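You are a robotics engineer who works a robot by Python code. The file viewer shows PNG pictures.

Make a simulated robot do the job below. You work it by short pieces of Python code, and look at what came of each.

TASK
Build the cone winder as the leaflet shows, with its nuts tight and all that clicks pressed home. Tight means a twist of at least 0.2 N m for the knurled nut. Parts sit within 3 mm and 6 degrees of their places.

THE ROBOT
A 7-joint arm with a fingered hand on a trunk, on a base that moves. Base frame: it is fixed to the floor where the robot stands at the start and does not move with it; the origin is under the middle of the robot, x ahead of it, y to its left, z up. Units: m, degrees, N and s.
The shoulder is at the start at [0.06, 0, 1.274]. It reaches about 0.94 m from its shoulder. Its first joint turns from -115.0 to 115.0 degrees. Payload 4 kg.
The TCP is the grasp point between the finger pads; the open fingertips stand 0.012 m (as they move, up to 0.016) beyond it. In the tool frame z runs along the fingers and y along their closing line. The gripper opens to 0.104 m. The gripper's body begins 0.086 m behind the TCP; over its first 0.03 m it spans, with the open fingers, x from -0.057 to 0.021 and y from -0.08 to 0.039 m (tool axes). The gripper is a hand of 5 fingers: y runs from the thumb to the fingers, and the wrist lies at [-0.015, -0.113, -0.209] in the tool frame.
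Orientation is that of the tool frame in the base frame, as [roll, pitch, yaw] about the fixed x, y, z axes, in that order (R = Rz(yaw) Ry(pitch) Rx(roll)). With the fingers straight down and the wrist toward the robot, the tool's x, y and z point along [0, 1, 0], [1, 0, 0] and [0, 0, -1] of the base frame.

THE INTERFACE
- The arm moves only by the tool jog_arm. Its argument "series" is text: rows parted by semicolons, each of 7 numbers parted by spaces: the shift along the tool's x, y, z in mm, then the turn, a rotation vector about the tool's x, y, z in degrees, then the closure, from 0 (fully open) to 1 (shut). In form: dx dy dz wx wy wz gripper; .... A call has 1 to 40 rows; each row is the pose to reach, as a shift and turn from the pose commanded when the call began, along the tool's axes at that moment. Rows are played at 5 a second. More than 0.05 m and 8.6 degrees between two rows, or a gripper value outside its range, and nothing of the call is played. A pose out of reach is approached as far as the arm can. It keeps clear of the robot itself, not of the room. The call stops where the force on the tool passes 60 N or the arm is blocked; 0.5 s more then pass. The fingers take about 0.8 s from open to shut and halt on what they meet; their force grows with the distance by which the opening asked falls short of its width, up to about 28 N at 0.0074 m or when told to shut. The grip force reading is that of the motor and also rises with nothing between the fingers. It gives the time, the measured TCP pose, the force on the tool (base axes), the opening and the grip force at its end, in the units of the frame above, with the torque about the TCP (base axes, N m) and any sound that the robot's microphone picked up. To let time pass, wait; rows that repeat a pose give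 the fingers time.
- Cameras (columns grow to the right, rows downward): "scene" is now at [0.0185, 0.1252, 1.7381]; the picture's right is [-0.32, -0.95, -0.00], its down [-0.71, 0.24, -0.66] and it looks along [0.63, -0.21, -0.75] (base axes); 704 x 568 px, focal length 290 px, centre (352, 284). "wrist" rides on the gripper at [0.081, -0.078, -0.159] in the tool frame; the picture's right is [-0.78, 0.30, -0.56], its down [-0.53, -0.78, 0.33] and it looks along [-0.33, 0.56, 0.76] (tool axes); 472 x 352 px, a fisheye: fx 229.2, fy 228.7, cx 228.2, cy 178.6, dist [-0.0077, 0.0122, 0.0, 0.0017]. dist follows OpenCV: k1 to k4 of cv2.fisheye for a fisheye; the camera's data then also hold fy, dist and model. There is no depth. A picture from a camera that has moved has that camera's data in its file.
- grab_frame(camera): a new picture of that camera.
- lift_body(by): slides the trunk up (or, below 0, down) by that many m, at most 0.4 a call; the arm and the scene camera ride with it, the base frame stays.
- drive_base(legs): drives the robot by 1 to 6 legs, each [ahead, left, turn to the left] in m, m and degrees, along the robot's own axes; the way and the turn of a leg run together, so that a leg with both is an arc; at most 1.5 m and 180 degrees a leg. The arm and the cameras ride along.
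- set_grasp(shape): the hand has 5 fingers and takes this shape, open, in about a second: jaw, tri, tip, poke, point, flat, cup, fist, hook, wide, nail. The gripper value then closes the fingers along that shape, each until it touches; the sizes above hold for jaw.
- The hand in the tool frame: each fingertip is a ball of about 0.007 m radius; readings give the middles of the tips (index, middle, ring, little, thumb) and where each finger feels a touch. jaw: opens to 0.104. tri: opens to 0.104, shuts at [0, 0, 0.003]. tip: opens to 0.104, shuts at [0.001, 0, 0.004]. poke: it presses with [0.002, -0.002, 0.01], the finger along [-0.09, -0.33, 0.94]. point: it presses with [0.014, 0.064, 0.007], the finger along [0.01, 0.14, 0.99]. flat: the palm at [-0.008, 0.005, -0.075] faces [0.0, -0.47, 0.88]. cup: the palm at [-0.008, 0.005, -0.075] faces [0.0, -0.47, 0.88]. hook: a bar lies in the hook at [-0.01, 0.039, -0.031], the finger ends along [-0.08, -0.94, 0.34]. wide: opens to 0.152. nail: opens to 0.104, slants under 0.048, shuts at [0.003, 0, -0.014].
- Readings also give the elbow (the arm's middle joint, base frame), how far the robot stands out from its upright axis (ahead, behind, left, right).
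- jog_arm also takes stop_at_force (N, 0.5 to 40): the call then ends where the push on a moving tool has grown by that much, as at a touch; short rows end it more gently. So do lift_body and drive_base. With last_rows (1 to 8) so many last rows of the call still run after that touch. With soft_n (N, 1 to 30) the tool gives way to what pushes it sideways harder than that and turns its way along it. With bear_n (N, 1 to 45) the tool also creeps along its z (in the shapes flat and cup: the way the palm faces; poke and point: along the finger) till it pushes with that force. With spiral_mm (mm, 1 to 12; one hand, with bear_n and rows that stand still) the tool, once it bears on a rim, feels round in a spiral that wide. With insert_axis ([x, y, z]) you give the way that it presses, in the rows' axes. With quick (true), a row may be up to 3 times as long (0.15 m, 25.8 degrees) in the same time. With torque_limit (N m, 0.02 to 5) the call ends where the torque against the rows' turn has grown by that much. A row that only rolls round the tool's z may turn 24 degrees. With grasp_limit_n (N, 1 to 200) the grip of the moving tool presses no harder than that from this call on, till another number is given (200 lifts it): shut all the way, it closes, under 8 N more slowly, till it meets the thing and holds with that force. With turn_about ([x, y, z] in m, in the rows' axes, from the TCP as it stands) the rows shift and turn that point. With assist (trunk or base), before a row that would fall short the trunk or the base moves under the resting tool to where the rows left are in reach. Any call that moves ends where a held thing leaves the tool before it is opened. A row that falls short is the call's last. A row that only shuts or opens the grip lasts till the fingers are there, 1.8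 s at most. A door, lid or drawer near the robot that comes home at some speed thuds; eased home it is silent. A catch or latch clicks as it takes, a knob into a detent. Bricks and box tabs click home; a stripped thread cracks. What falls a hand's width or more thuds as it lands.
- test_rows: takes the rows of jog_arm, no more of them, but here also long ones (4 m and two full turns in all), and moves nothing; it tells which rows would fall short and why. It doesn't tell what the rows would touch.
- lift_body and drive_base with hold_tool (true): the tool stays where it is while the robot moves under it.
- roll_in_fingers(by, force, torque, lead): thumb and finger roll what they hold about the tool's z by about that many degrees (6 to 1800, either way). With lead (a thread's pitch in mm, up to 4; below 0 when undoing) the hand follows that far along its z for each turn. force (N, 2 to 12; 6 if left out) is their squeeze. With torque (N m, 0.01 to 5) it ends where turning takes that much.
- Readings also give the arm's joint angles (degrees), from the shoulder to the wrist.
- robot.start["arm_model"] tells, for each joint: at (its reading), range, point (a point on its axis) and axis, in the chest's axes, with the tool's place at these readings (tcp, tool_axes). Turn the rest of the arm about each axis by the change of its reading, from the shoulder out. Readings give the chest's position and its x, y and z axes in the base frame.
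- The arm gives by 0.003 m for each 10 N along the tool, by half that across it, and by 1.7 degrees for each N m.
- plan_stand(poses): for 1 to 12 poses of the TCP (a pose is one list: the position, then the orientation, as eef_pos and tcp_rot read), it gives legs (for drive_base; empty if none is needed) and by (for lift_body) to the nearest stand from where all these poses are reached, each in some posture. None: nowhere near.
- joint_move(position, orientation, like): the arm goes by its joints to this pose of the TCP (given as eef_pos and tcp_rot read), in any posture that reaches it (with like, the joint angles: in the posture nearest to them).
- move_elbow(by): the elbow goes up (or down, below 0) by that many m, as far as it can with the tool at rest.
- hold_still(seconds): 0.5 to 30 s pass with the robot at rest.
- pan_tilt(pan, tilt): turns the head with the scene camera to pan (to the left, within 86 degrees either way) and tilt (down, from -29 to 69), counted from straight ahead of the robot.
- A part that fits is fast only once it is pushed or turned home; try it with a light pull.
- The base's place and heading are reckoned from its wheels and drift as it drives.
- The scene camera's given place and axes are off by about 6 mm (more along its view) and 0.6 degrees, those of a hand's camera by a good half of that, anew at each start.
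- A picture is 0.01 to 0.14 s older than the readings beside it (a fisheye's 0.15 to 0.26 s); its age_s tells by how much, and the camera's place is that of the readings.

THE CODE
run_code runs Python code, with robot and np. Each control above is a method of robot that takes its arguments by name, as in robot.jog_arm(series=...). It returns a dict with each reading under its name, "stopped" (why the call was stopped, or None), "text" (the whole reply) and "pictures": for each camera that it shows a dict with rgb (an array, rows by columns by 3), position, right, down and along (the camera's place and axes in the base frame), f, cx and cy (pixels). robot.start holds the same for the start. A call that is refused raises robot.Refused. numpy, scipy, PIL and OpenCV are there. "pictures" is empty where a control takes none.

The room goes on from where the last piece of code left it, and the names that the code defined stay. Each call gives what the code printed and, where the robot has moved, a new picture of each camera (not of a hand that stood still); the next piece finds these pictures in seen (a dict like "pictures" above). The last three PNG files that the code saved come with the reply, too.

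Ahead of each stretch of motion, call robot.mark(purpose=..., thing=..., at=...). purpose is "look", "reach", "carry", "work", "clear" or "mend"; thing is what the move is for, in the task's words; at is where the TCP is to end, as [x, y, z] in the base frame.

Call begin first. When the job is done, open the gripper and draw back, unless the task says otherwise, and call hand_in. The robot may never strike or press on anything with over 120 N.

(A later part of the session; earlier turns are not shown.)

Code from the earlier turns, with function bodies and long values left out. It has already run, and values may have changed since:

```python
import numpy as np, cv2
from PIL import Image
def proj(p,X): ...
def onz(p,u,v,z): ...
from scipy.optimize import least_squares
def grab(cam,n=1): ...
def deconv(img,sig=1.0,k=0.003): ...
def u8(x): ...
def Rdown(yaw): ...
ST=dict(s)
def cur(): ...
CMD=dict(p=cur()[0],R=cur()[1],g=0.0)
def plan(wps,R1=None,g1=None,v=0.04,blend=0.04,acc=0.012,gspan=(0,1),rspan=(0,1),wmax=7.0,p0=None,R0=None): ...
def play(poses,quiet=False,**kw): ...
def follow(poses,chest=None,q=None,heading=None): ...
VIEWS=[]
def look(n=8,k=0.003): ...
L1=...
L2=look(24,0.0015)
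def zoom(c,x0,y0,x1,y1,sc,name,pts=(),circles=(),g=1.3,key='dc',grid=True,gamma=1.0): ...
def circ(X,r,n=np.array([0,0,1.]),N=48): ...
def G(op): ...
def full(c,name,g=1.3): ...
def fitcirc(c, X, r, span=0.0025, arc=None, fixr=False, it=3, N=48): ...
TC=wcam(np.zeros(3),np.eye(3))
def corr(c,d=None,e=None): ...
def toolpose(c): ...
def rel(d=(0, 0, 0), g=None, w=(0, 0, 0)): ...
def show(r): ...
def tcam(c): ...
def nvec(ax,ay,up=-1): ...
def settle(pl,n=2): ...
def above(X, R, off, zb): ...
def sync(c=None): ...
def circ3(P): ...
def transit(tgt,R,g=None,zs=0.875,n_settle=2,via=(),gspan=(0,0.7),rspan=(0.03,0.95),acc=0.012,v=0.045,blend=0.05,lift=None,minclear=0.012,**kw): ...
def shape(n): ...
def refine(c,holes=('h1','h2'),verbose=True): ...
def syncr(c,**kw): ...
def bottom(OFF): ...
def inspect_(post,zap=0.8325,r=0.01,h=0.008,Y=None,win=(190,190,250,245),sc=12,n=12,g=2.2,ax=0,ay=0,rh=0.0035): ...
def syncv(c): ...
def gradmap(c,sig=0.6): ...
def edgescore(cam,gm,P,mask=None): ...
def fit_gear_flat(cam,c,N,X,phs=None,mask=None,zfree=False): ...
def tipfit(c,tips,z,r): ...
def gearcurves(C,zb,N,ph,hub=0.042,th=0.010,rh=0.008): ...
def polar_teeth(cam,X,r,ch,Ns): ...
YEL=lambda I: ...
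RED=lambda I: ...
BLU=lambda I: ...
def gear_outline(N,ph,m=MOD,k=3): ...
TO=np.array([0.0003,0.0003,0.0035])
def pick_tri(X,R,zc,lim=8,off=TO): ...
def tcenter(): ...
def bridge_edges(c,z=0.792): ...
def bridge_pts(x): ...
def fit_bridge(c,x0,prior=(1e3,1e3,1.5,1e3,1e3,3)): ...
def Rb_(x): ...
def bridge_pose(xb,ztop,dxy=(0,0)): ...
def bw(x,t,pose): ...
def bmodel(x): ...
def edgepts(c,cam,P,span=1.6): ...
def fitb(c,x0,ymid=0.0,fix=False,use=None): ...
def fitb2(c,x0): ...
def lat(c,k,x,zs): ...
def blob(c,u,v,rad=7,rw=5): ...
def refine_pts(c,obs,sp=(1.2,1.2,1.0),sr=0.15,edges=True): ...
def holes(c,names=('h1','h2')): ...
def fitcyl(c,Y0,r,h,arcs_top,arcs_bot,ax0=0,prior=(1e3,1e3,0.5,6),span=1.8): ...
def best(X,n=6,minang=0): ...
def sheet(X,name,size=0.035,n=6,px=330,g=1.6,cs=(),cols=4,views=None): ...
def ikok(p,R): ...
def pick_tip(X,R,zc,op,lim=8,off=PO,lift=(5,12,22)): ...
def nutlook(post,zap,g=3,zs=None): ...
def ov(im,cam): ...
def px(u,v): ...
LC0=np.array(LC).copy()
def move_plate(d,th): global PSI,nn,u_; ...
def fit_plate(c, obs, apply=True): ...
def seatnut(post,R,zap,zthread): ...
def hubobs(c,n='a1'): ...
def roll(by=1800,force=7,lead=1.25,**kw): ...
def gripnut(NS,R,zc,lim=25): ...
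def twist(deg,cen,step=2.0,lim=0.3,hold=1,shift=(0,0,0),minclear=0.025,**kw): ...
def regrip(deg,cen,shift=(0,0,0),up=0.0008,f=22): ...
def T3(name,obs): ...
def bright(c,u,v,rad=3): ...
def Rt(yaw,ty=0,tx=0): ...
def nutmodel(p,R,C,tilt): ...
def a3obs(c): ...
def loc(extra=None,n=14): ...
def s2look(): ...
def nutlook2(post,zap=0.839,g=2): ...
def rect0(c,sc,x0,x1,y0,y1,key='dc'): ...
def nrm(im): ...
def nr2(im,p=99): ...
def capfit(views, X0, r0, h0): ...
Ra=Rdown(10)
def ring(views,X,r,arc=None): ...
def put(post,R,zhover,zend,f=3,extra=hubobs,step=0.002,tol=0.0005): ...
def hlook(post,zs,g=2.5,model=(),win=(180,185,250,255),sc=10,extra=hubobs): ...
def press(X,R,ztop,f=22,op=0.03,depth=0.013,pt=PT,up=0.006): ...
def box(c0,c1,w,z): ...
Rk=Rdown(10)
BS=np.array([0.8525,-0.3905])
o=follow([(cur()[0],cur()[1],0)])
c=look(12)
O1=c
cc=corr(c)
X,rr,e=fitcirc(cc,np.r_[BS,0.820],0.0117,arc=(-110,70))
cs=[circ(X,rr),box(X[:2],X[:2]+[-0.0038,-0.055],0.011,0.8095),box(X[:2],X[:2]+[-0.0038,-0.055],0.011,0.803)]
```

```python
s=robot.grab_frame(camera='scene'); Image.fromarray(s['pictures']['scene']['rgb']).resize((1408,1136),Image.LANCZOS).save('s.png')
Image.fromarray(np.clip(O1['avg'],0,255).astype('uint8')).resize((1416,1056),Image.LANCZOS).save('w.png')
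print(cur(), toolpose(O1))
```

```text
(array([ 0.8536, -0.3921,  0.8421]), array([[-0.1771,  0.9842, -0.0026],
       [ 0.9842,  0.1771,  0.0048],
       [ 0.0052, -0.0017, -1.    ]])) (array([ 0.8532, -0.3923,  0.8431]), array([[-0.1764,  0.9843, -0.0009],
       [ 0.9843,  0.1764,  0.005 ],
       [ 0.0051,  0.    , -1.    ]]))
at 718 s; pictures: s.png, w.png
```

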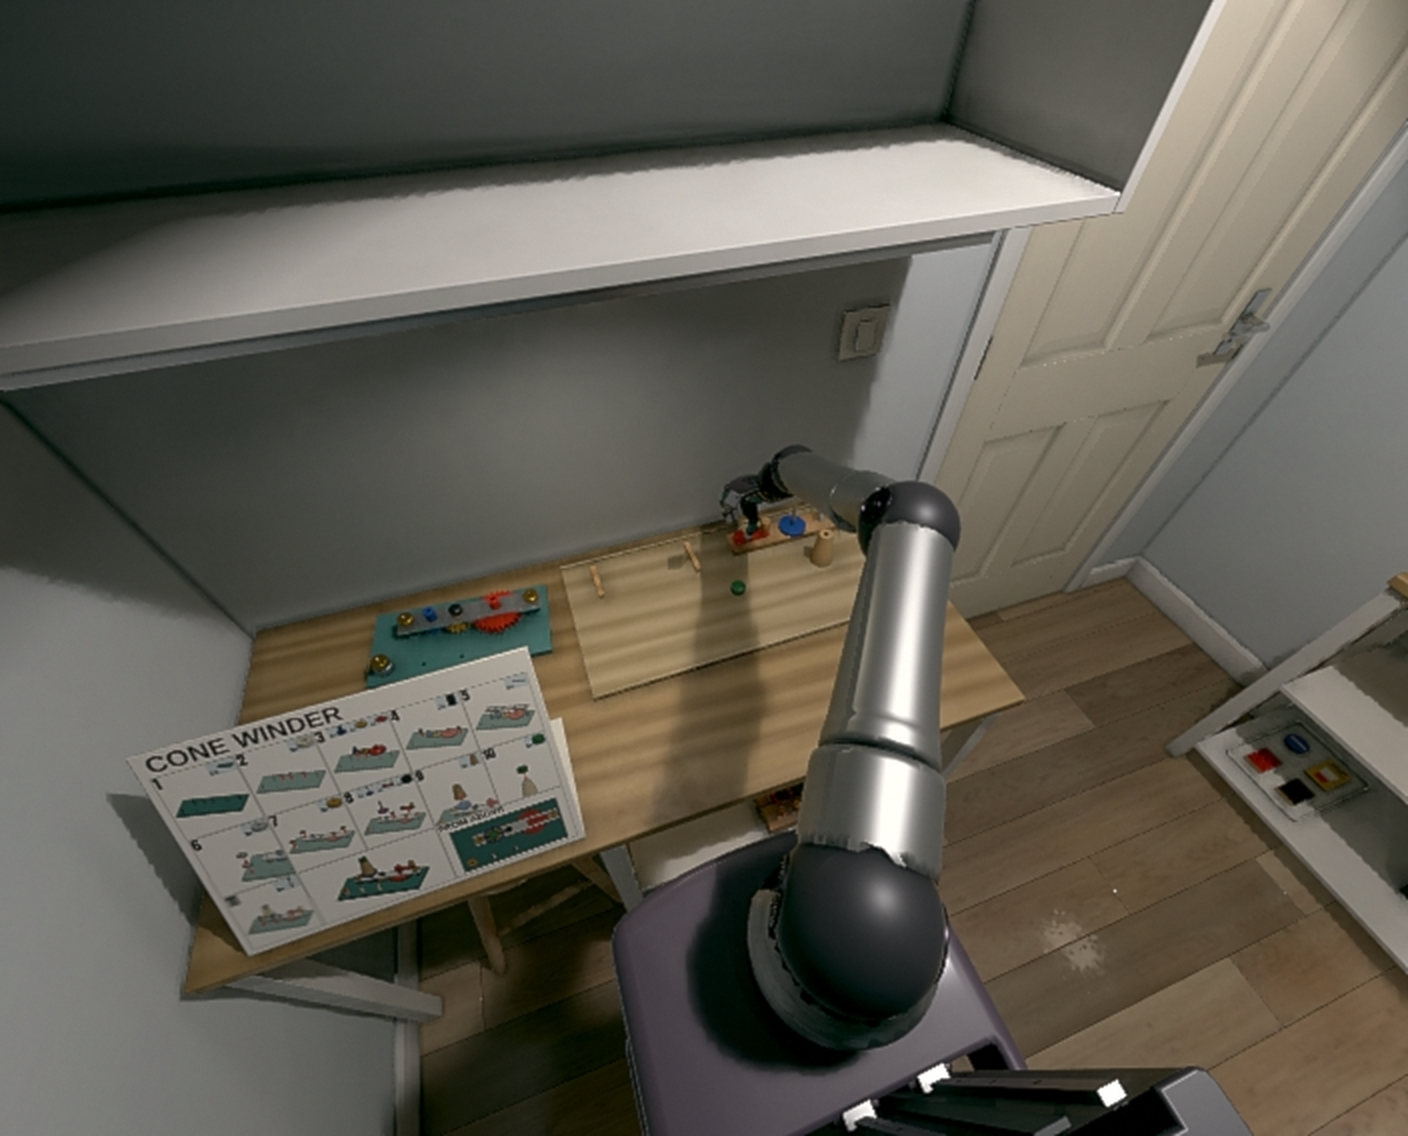

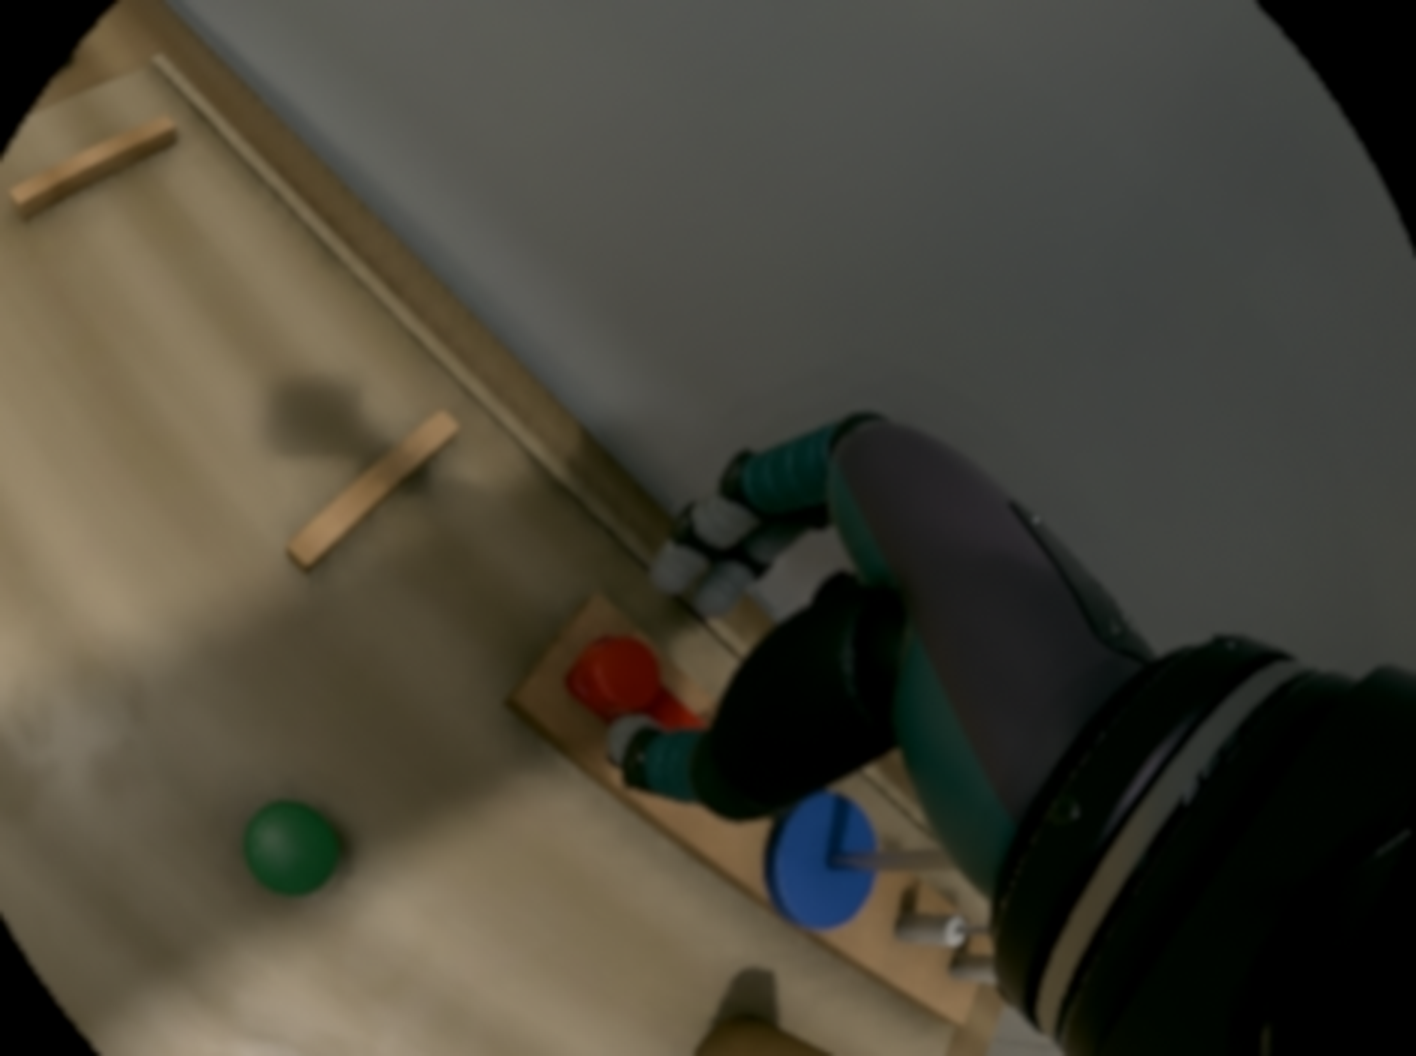

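```python
print(LC0)
for nm,cL in (('a',L1),('b',L2)):
    o=rect0(cL,3.2,-0.01,0.44,-0.32,0.01); Image.fromarray(u8(np.clip(o*1.2,0,255))).save(nm+'.png')
```

```text
[[0.4722 0.4339 0.785 ]
 [0.4446 0.0155 0.785 ]
 [0.5945 0.0056 1.0457]
 [0.622  0.4241 1.0457]]
at 718 s; pictures: a.png, b.png
```

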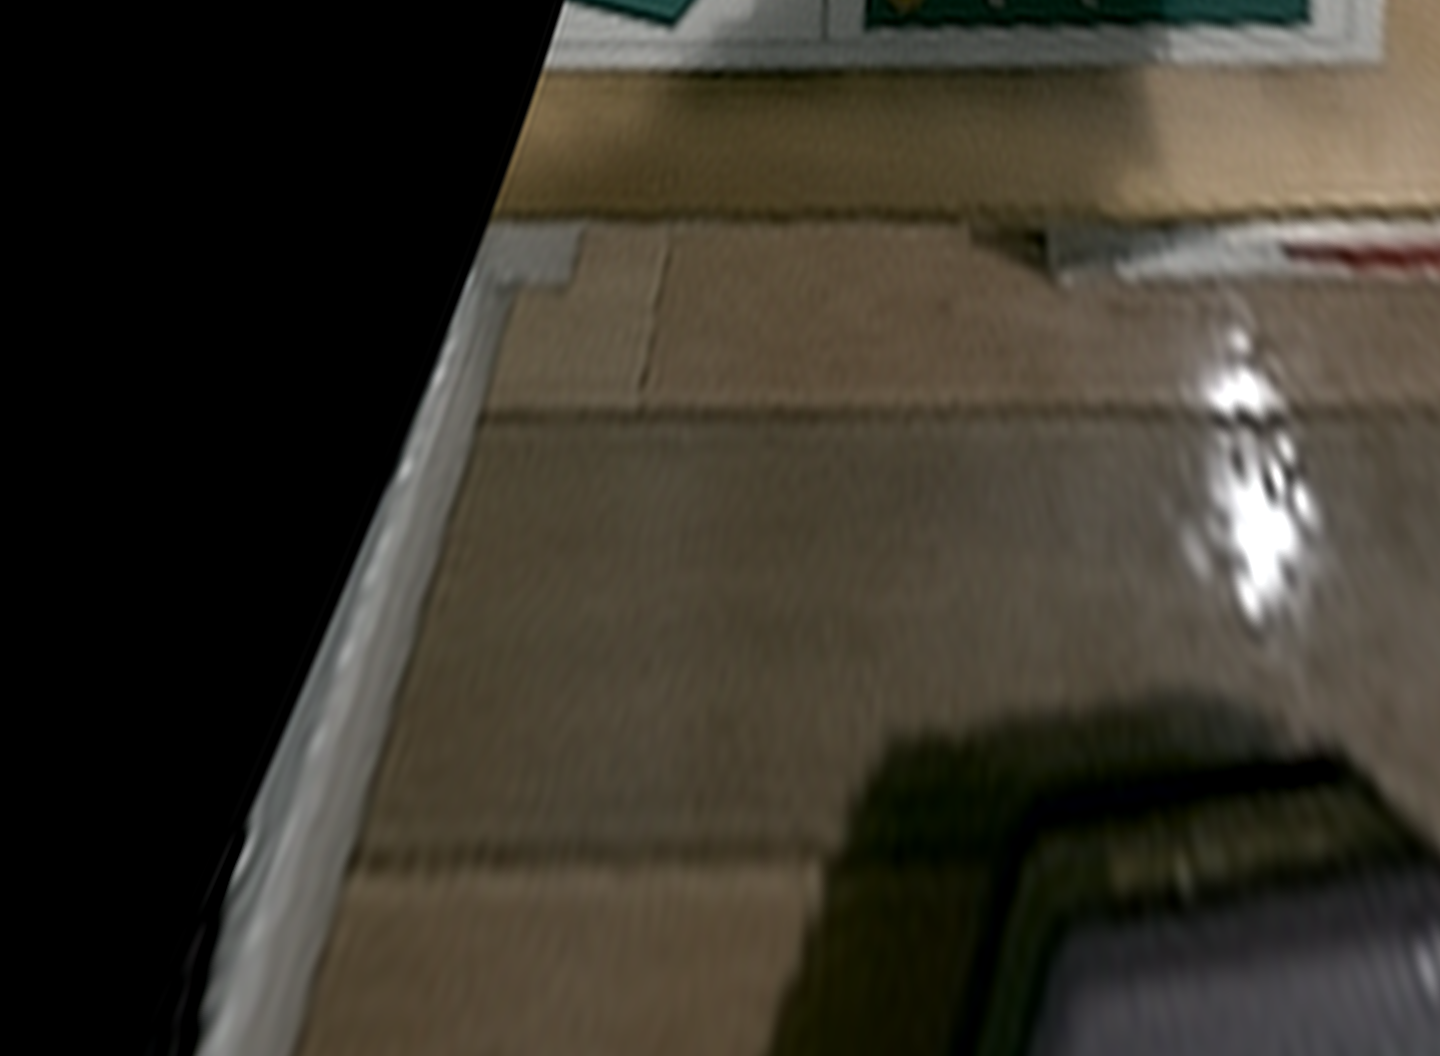

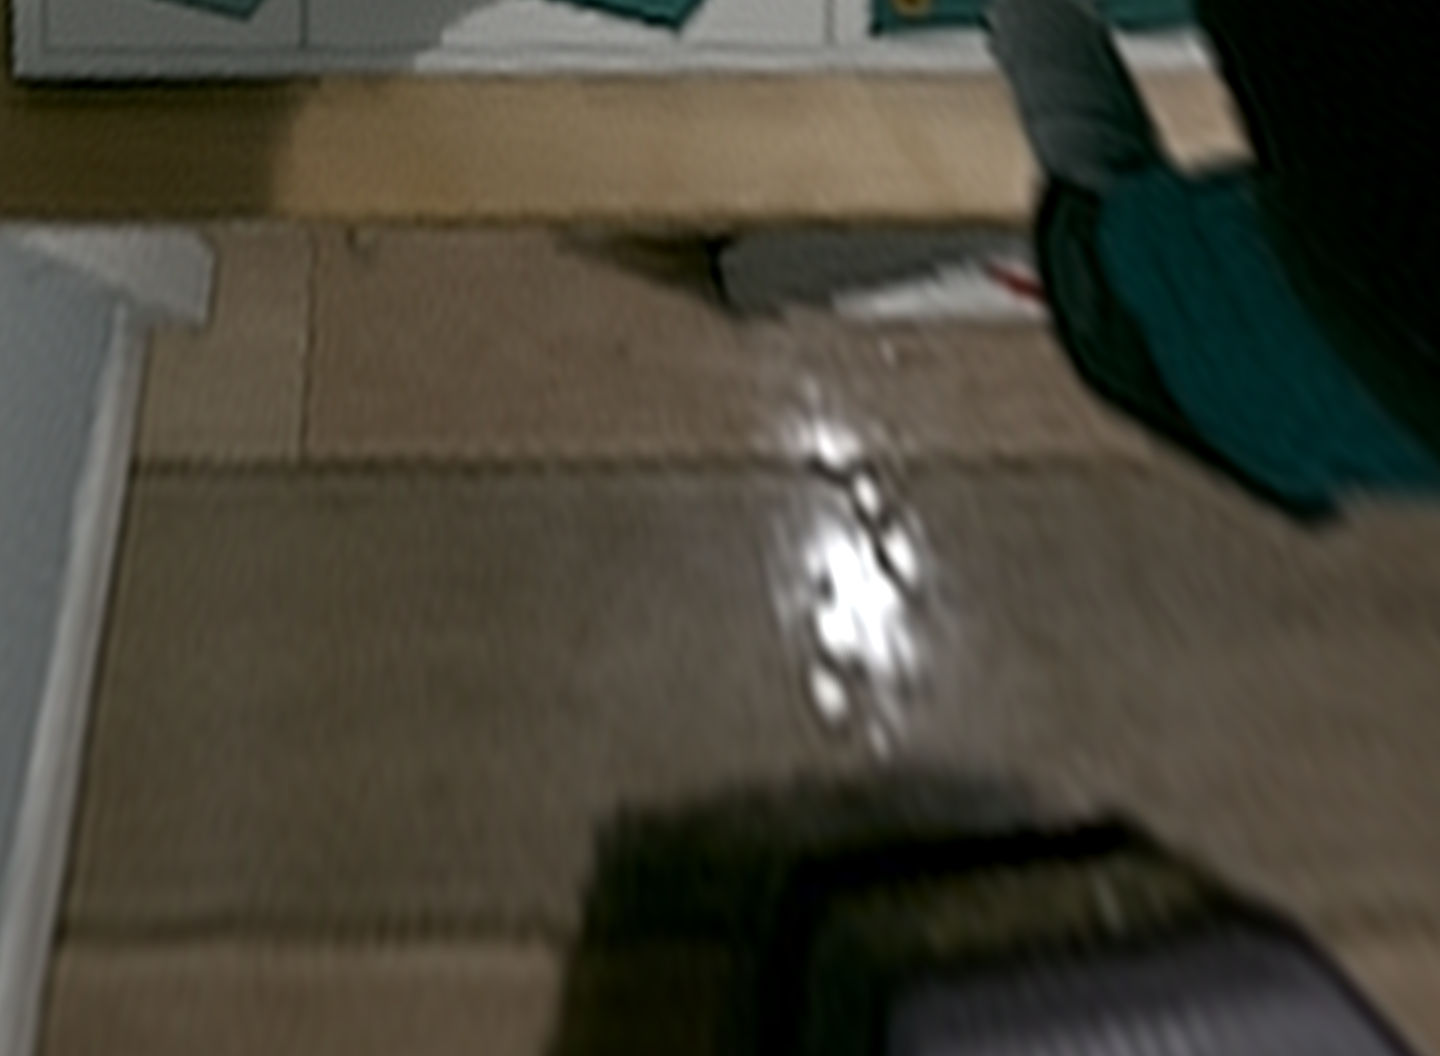

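```python
for nm,cL in (('a',L1),('b',L2)):
    o=rect0(cL,3.4,-0.005,0.43,-0.01,0.305); Image.fromarray(u8(np.clip(o*1.4,0,255))).save(nm+'.png')
```

```text
at 718 s; pictures: a.png, b.png
```

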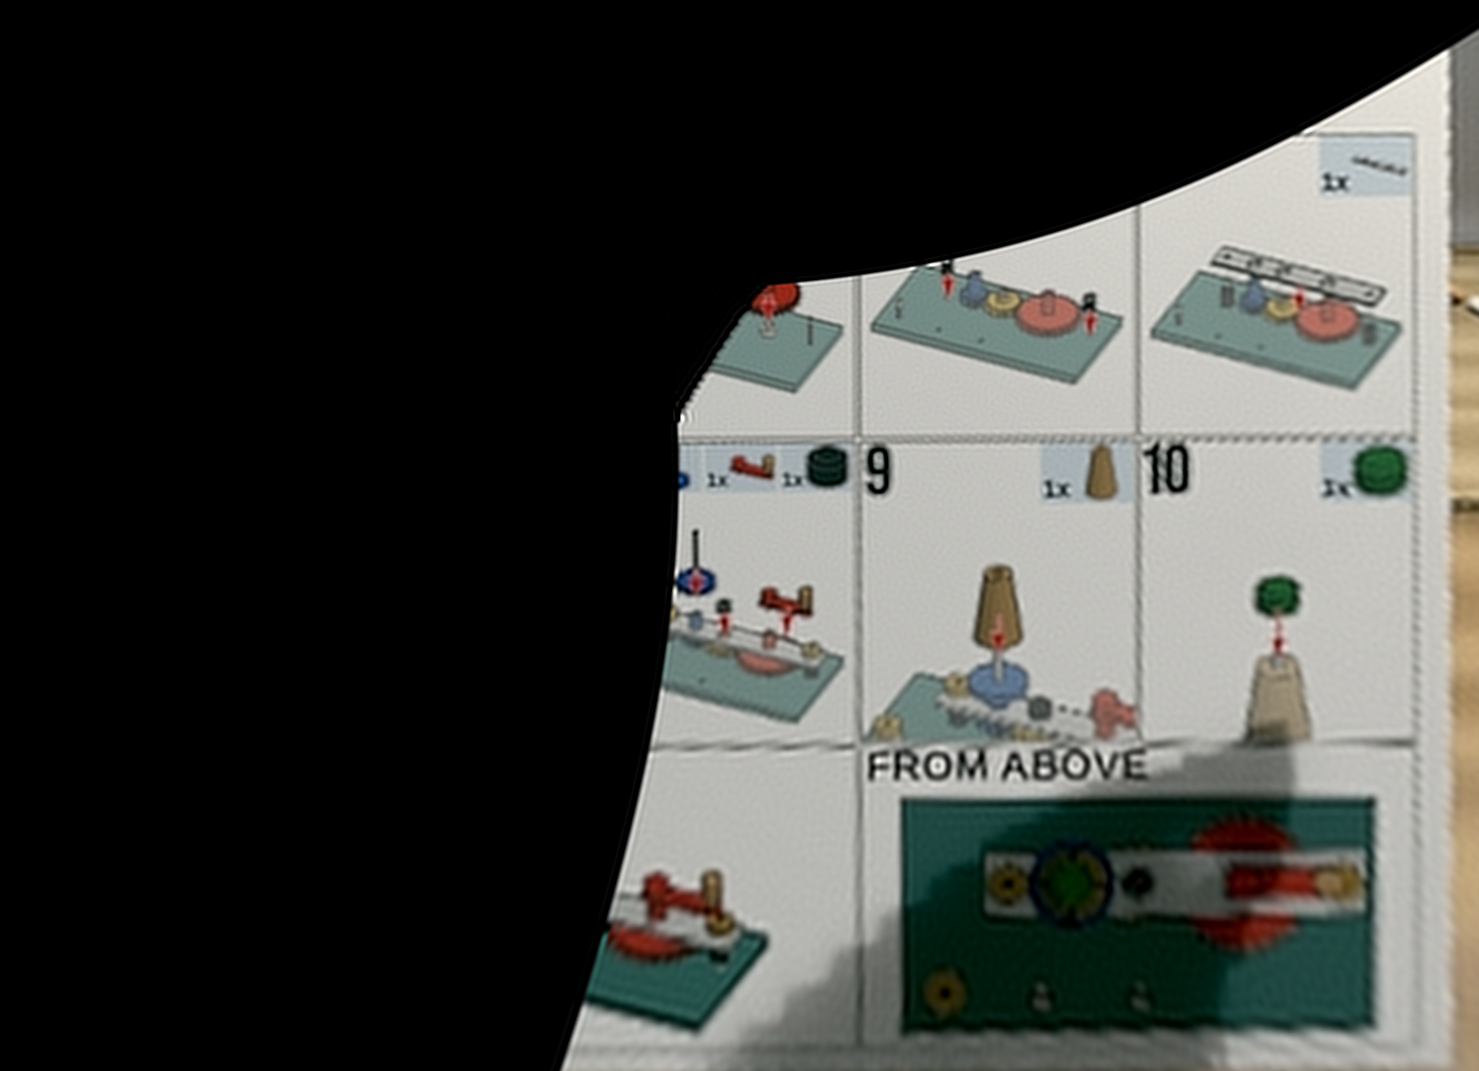

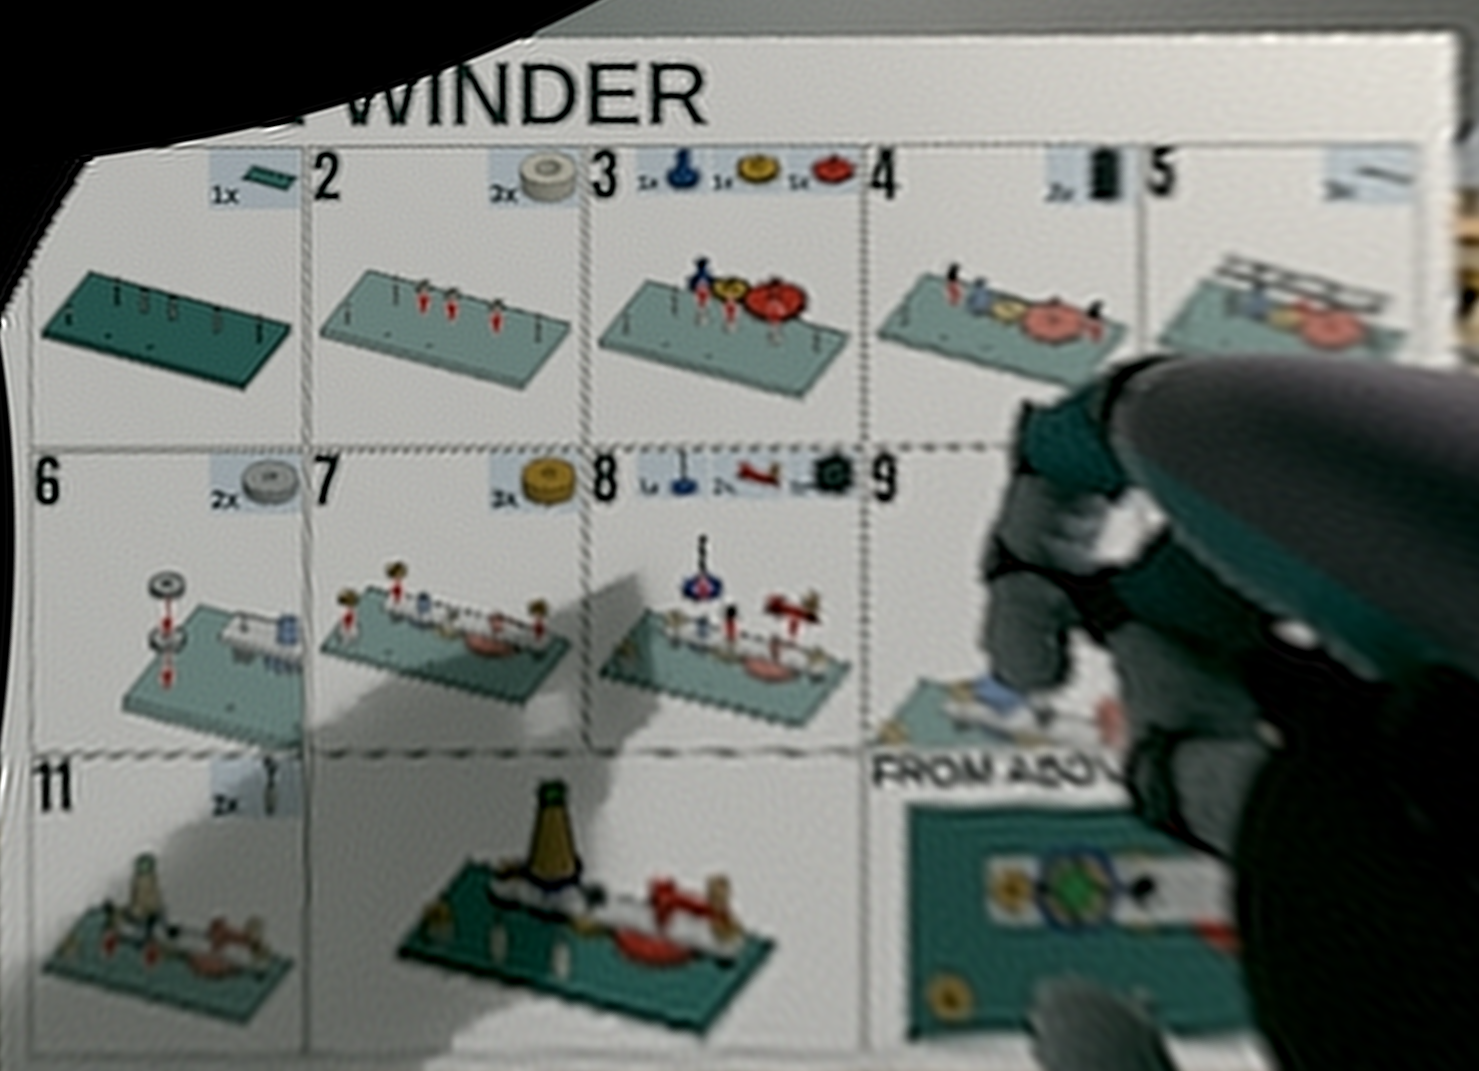

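```python
sync(O1)
Xk=np.array([0.8503,-0.3913])
robot.mark(purpose='reach',thing='red crank',at=[0.850,-0.391,0.818])
r=pick_tri(Xk,Rk,0.8145,lim=12)
tcenter(); print(r['eef_pos'],r['contact_force'],r['opening'] if 'opening' in r else r.keys())
```

```text
{'stopped': None, 'clock': 721.0, 'eef_pos': [0.8519, -0.3908, 0.8173], 'tcp_rot': [-179.8, -0.4, 100.3], 'contact_force': [-0.7, 0.7, 1.6], 'torque': [0.02, 0.01, 0.03], 'opening': 0.0162, 'gripper_force': 9.3}
mean force: [0.07, 0.07, 0.38]
fingertips: [[0.0092, 0.0155, 0.0041], [-0.0088, 0.0132, 0.003], [-0.025, -0.007, -0.0608], [-0.0364, -0.0069, -0.0671], [0.0005, -0.0179, 0.0024]]
touch: [[0.0069, 0.0105, 0.0061], [-0.007, 0.0085, 0.0049], -, -, [0.0002, -0.0133, 0.0039]]
joint angles: [35.4, 84.9, 36.1, 44.5, -15.0, 27.5, -41.4]
touch centre [ 1.4 -0.8] 12.6
[0.8519, -0.3908, 0.8173] [-0.7, 0.7, 1.6] 0.0162
at 721 s; pictures: scene, wrist
```

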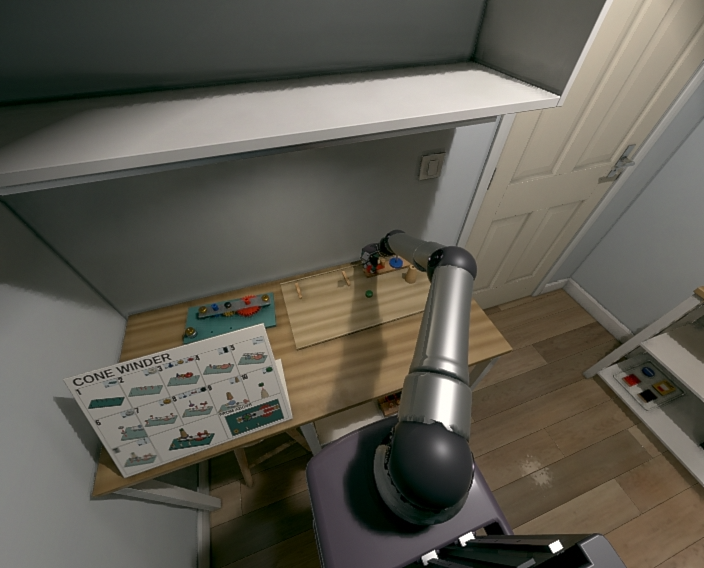

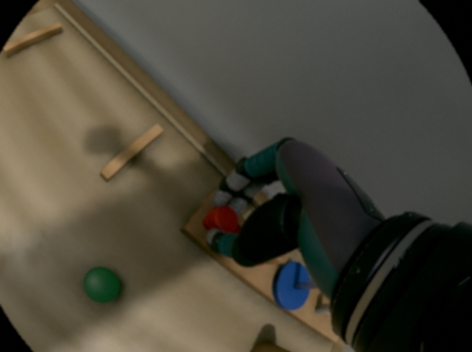

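```python
O2=look(14)
robot.mark(purpose='carry',thing='red crank',at=[0.849,0.081,0.862])
r=play(settle([rel((0,0,-k)) for k in (3,8,15,24,34)],2)); show(r); tcenter()
O3=look(14)
Image.fromarray(np.hstack([zoom(corr(c_),170,170,290,290,6,None,g=2.2,gamma=0.7) for c_ in (O2,O3)])).save('a.png')
```

```text
{'stopped': None, 'clock': 722.6, 'eef_pos': [0.85, -0.3899, 0.849], 'tcp_rot': [-179.8, -0.3, 100.2], 'contact_force': [-0.4, -0.5, -0.5], 'torque': [0.03, 0.03, -0.01], 'opening': 0.0173, 'gripper_force': 8.5}
mean force: [-0.06, 0.1, -0.29]
fingertips: [[0.0092, 0.0143, 0.0039], [-0.0082, 0.0144, 0.0035], [-0.025, -0.0041, -0.0661], [-0.0364, -0.0058, -0.0702], [0.0011, -0.0188, 0.003]]
touch: [[0.0059, 0.0113, 0.0072], [-0.0064, 0.0094, 0.0048], -, -, [0.0, -0.0117, 0.0023]]
joint angles: [36.1, 80.4, 35.5, 48.1, -14.6, 28.2, -39.6]
touch centre [1.3 0.2] 12.0
at 723 s; pictures: scene, wrist, a.png
```

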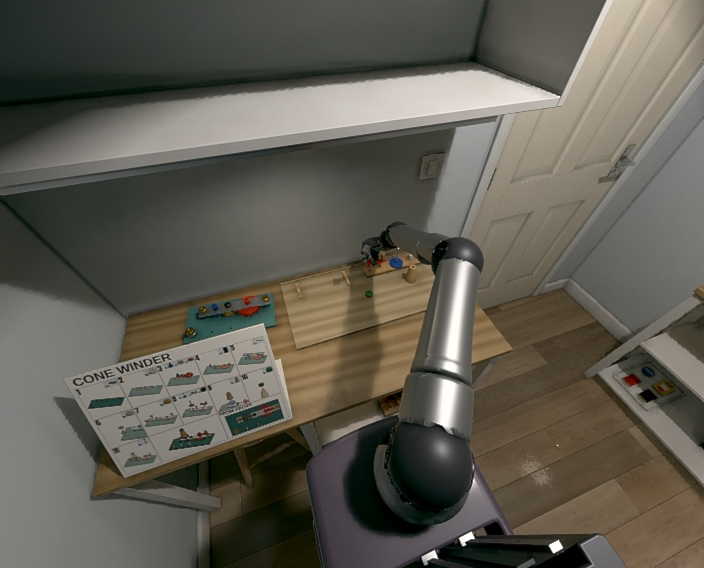

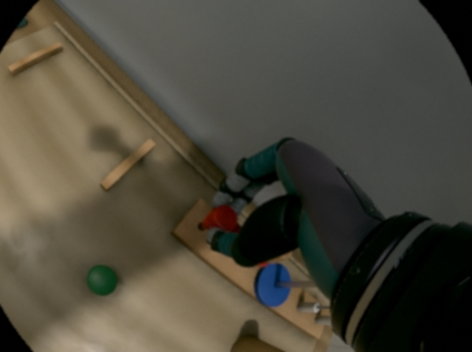

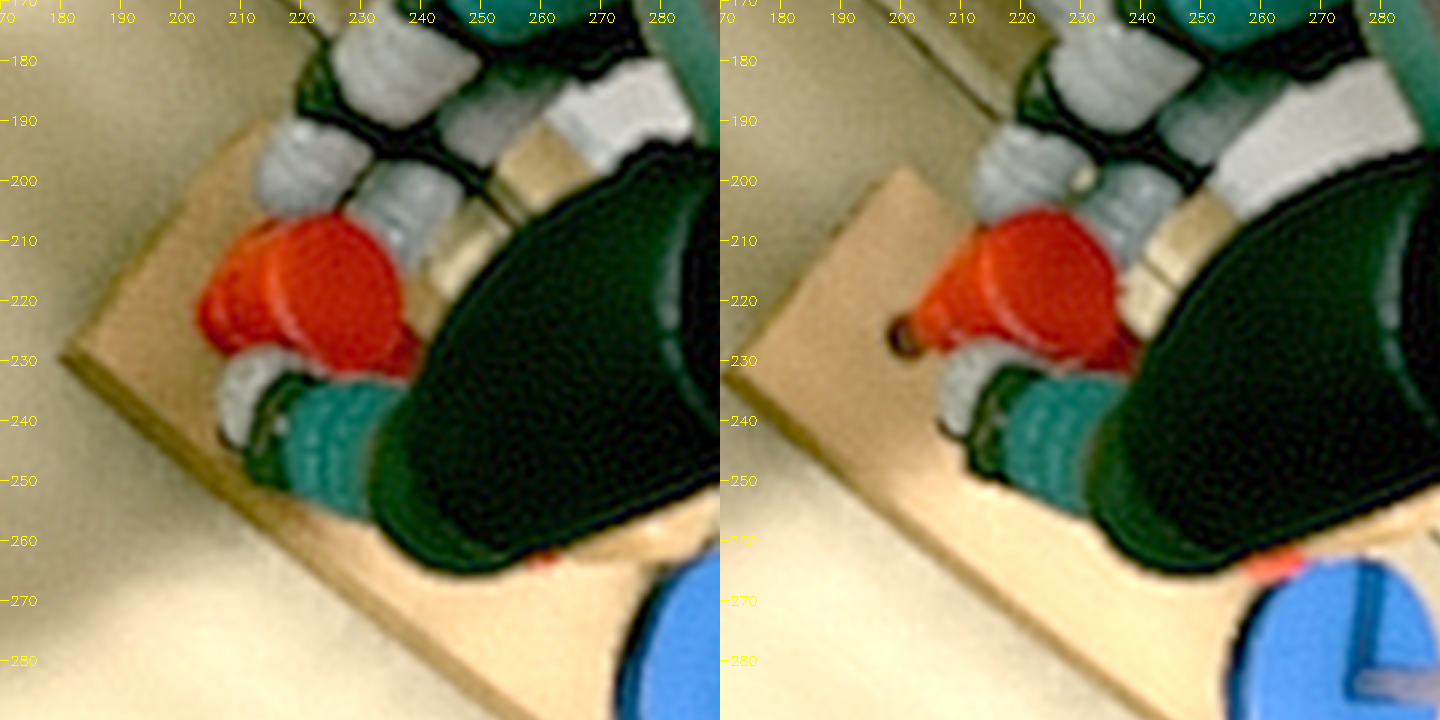

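```python
print(toolpose(TC))
Image.fromarray(np.hstack([zoom(corr(c_),190,195,250,245,12,None,g=2.0,gamma=0.7) for c_ in (O2,O3)])).save('a.png')
Image.fromarray(np.hstack([zoom(corr(c_),230,230,290,280,12,None,g=2.0,gamma=0.7) for c_ in (O2,O3)])).save('b.png')
S=grab('scene',16); S['dc']=deconv(S['avg'],0.7,0.01)
zoom(S,345,230,425,290,14,'c.png',g=1.6,gamma=0.7)
```

```text
(array([ 0.,  0., -0.]), array([[ 1., -0.,  0.],
       [-0.,  1.,  0.],
       [ 0.,  0.,  1.]]))
at 723 s; pictures: a.png, b.png, c.png
```

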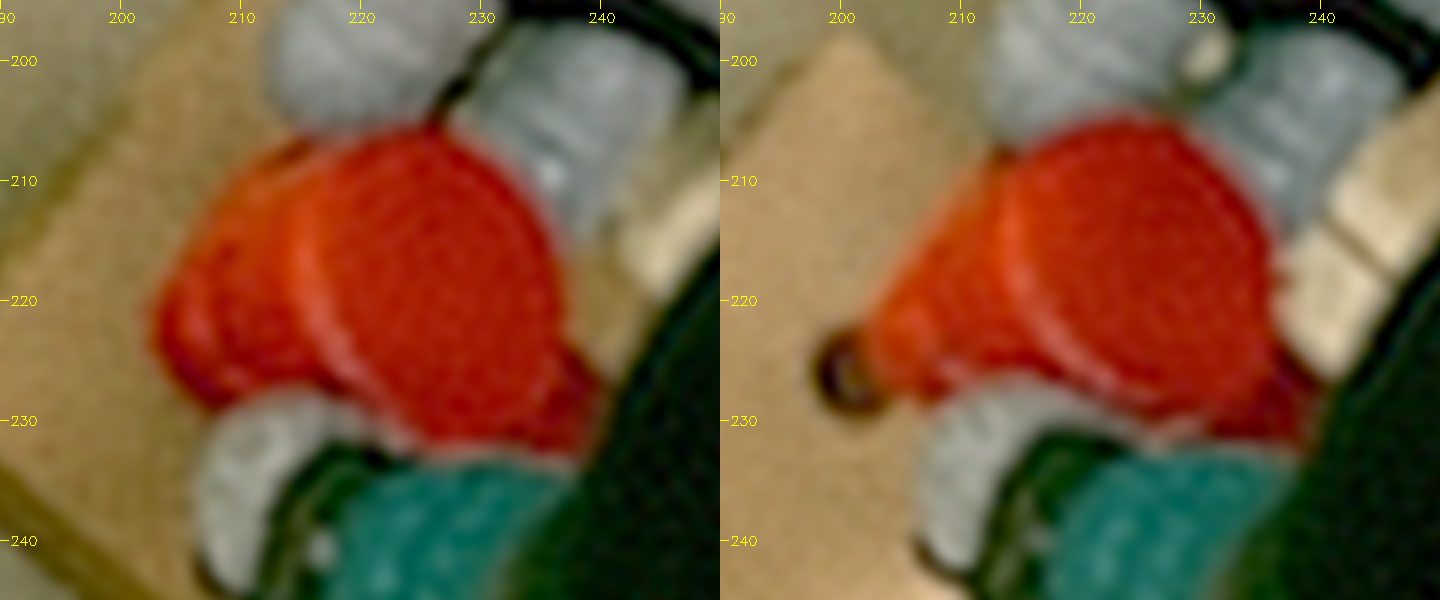

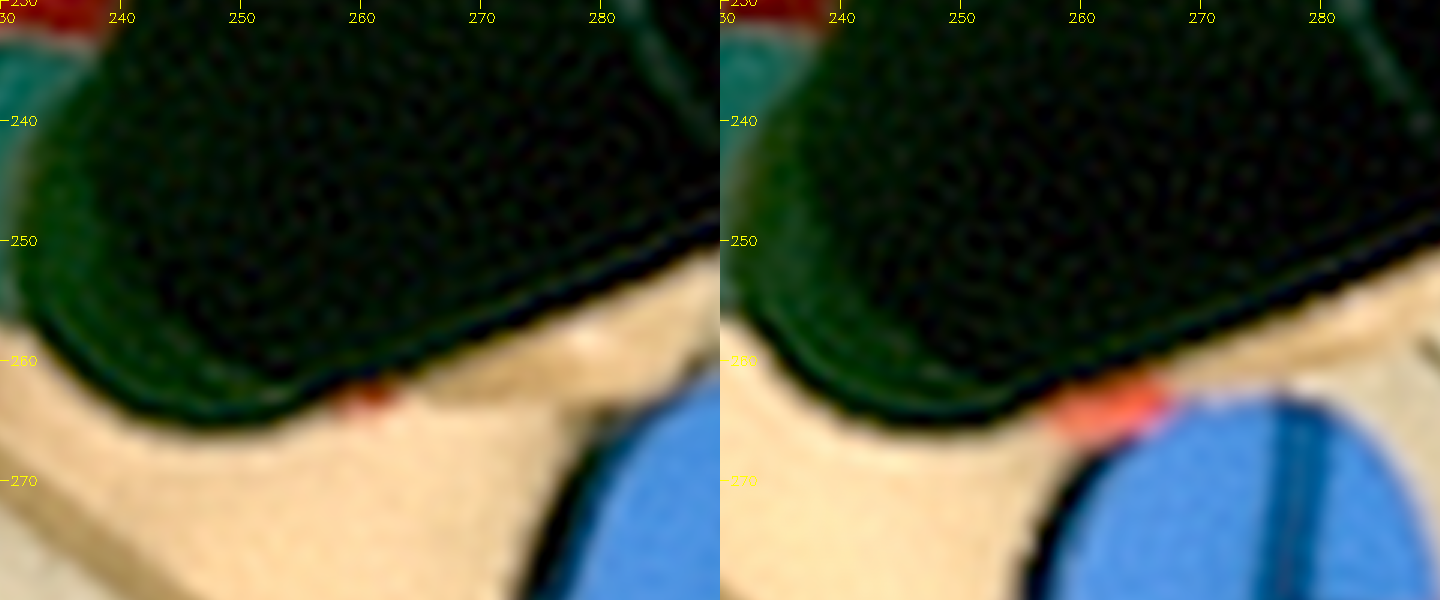

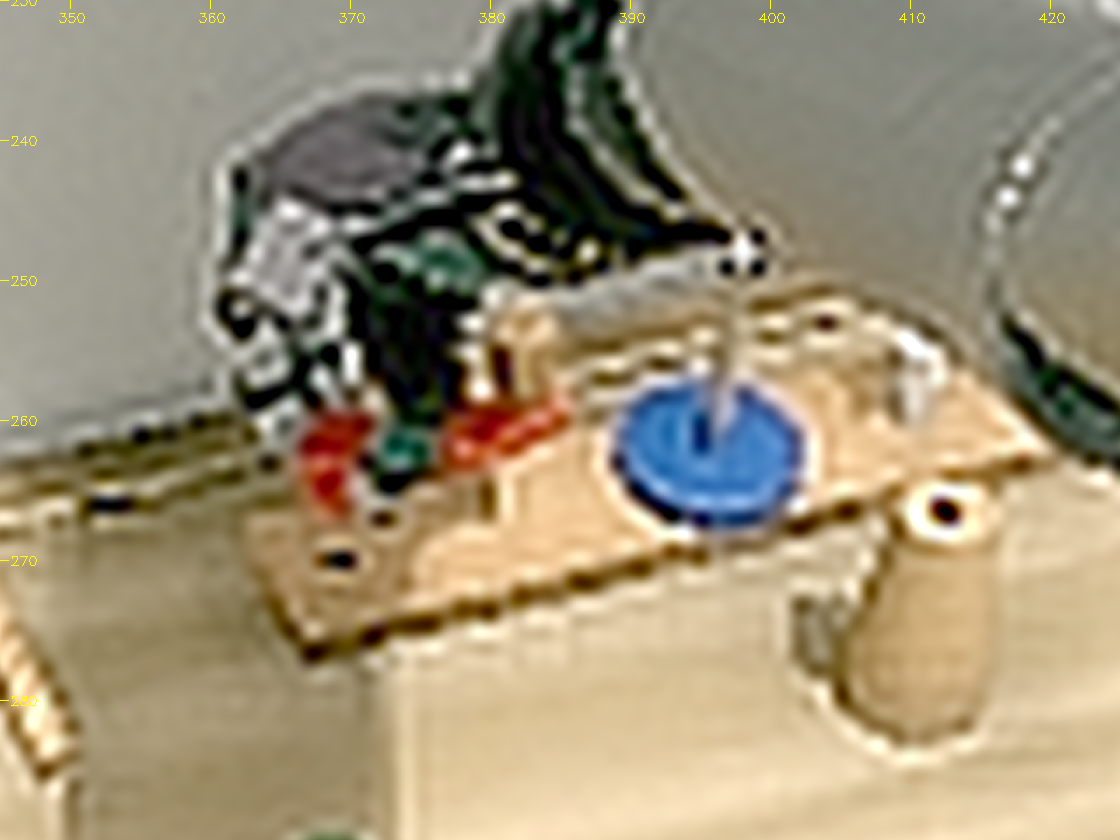

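```python
def fittop(c,Y0,r,arcs,span=1.8,ax=0,ay=0,zs=0.5):
    cam=tcam(c); n=nvec(ax,ay); a=np.cross([0,1,0],n); a/=np.linalg.norm(a); a*=np.sign(a[0]); b=np.cross(a,n); b*=np.sign(b[1])
    def mod(x): return [np.array(x[:3])*1e-3+x[3]*1e-3*(np.cos(t)*a+np.sin(t)*b) for t in [np.radians(np.linspace(a0,a1,max(4,int(abs(a1-a0)/6))))[:,None] for a0,a1 in arcs]]
    x0=np.r_[Y0,r]; x=x0.copy()
    for it in range(4):
        E=[edgepts(c,cam,P,span) for P in mod(x)]
        o=least_squares(lambda x:np.r_[np.concatenate([((proj(cam,P)-e)*n_).sum(1)/0.4 for P,(e,n_) in zip(mod(x),E)]),(x-x0)/np.array([1e3,1e3,zs,0.3])],x,loss='cauchy'); x=o.x
    return x,mod(x)
ims=[]
for c_ in (O2,O3):
    x,m=fittop(c_,[1,0,-2.7],11.9,[(70,260)]); print(x.round(2))
    C=x[:3]*1e-3
    ims.append(zoom(tcam(c_),190,195,250,245,12,None,g=2.0,gamma=0.7,circles=[circ(C,0.0119),circ(C+[0,0,0.0105],0.0119),circ(C+[0,0,0.0175],0.008),circ(C+[0,0,0.0275],0.0035)]))
Image.fromarray(np.hstack(ims)).save('a.png')
cc=corr(O1); C=np.r_[Xk,0.82]
u,v=proj(cc,C)
Image.fromarray(np.hstack([zoom(cc,u-35,v-25,u+25,v+25,12,None,g=2.0,gamma=0.7),zoom(cc,u-35,v-25,u+25,v+25,12,None,g=2.0,gamma=0.7,circles=[circ(C,0.0119),circ(C-[0,0,0.0105],0.0119),circ(C-[0,0,0.0175],0.008)])])).save('b.png')
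cc=corr(O3); u,v=blob(O3,201,226,rad=2,rw=4); print(u,v,onz(cc,201.3,226,0.8025))
```

```text
[-1.24 -2.31 -2.73 12.08]
[-0.4  -1.46 -2.7  11.88]
200.3926436347014 226.39727855364018 [ 0.8498 -0.3898  0.8025]
at 723 s; pictures: a.png, b.png
```

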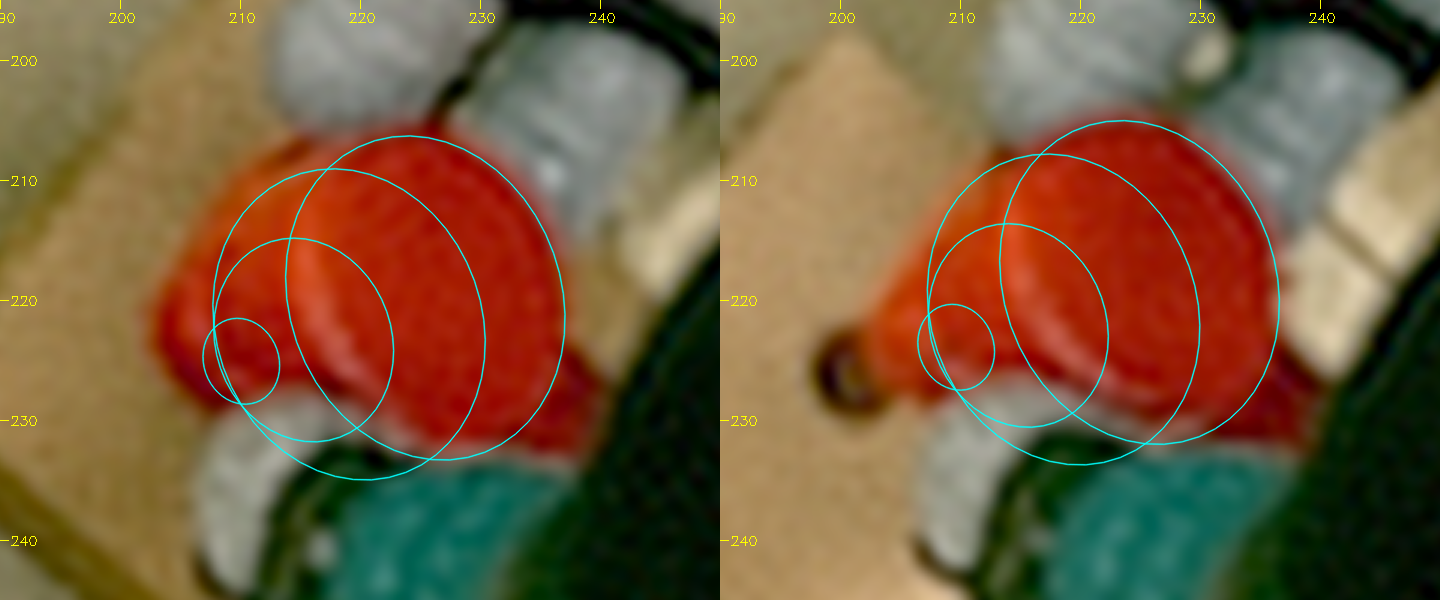

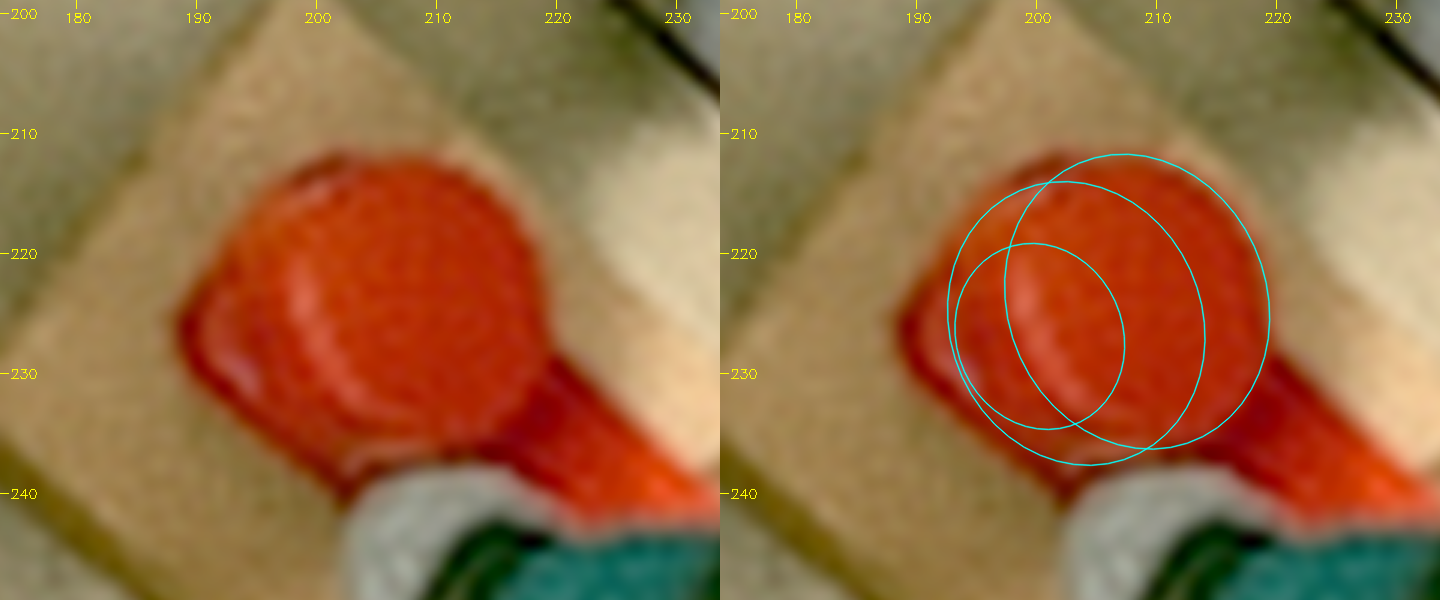

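```python
def redness(c):
    I=c['avg'].astype(np.float32); L=(np.clip(I,0,255)/255)**1.0
    return 1-(L[...,1]+1e-3)/(L[...,0]+1e-3)
ims=[]
for c_,(u,v) in ((O1,(208,224)),(O2,(225,219)),(O3,(225,219))):
    d=dict(corr(c_)); q=redness(c_); d['dc']=np.stack([q*255]*3,-1)
    ims.append(zoom(d,u-30,v-25,u+50,v+55,6,None,g=1.0))
a=np.hstack(ims)
ims=[]
for c_,(u,v) in ((O1,(208,224)),(O2,(225,219)),(O3,(225,219))):
    ims.append(zoom(corr(c_),u-30,v-25,u+50,v+55,6,None,g=1.8,key='avg',gamma=0.8))
Image.fromarray(np.vstack([a,np.hstack(ims)])).save('a.png')
print([ (i,np.round(c_['tcp'][0],3).tolist()) for i,c_ in enumerate(VIEWS) if c_['tcp'][0][1]<-0.15])
```

```text
[(2, [0.633, -0.321, 0.94]), (3, [0.66, -0.539, 0.839]), (4, [0.658, -0.542, 0.781]), (5, [0.658, -0.542, 0.78]), (6, [0.655, -0.541, 0.813]), (19, [0.633, -0.451, 0.81]), (20, [0.636, -0.448, 0.802]), (26, [0.805, -0.307, 0.81]), (34, [0.718, -0.606, 0.838]), (35, [0.717, -0.6, 0.8]), (36, [0.717, -0.602, 0.826]), (39, [0.808, -0.188, 0.857]), (40, [0.811, -0.189, 0.822]), (44, [0.742, -0.414, 0.834]), (47, [0.64, -0.388, 0.838]), (50, [0.691, -0.398, 0.805]), (51, [0.692, -0.396, 0.781]), (52, [0.693, -0.394, 0.793]), (53, [0.692, -0.393, 0.801]), (54, [0.8, -0.16, 0.869]), (55, [0.8, -0.16, 0.869]), (73, [0.647, -0.347, 0.833]), (74, [0.646, -0.348, 0.82]), (84, [0.808, -0.389, 0.824]), (105, [0.768, -0.469, 0.825]), (121, [0.854, -0.392, 0.842]), (122, [0.852, -0.391, 0.817]), (123, [0.85, -0.39, 0.849])]
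at 723 s; pictures: a.png
```

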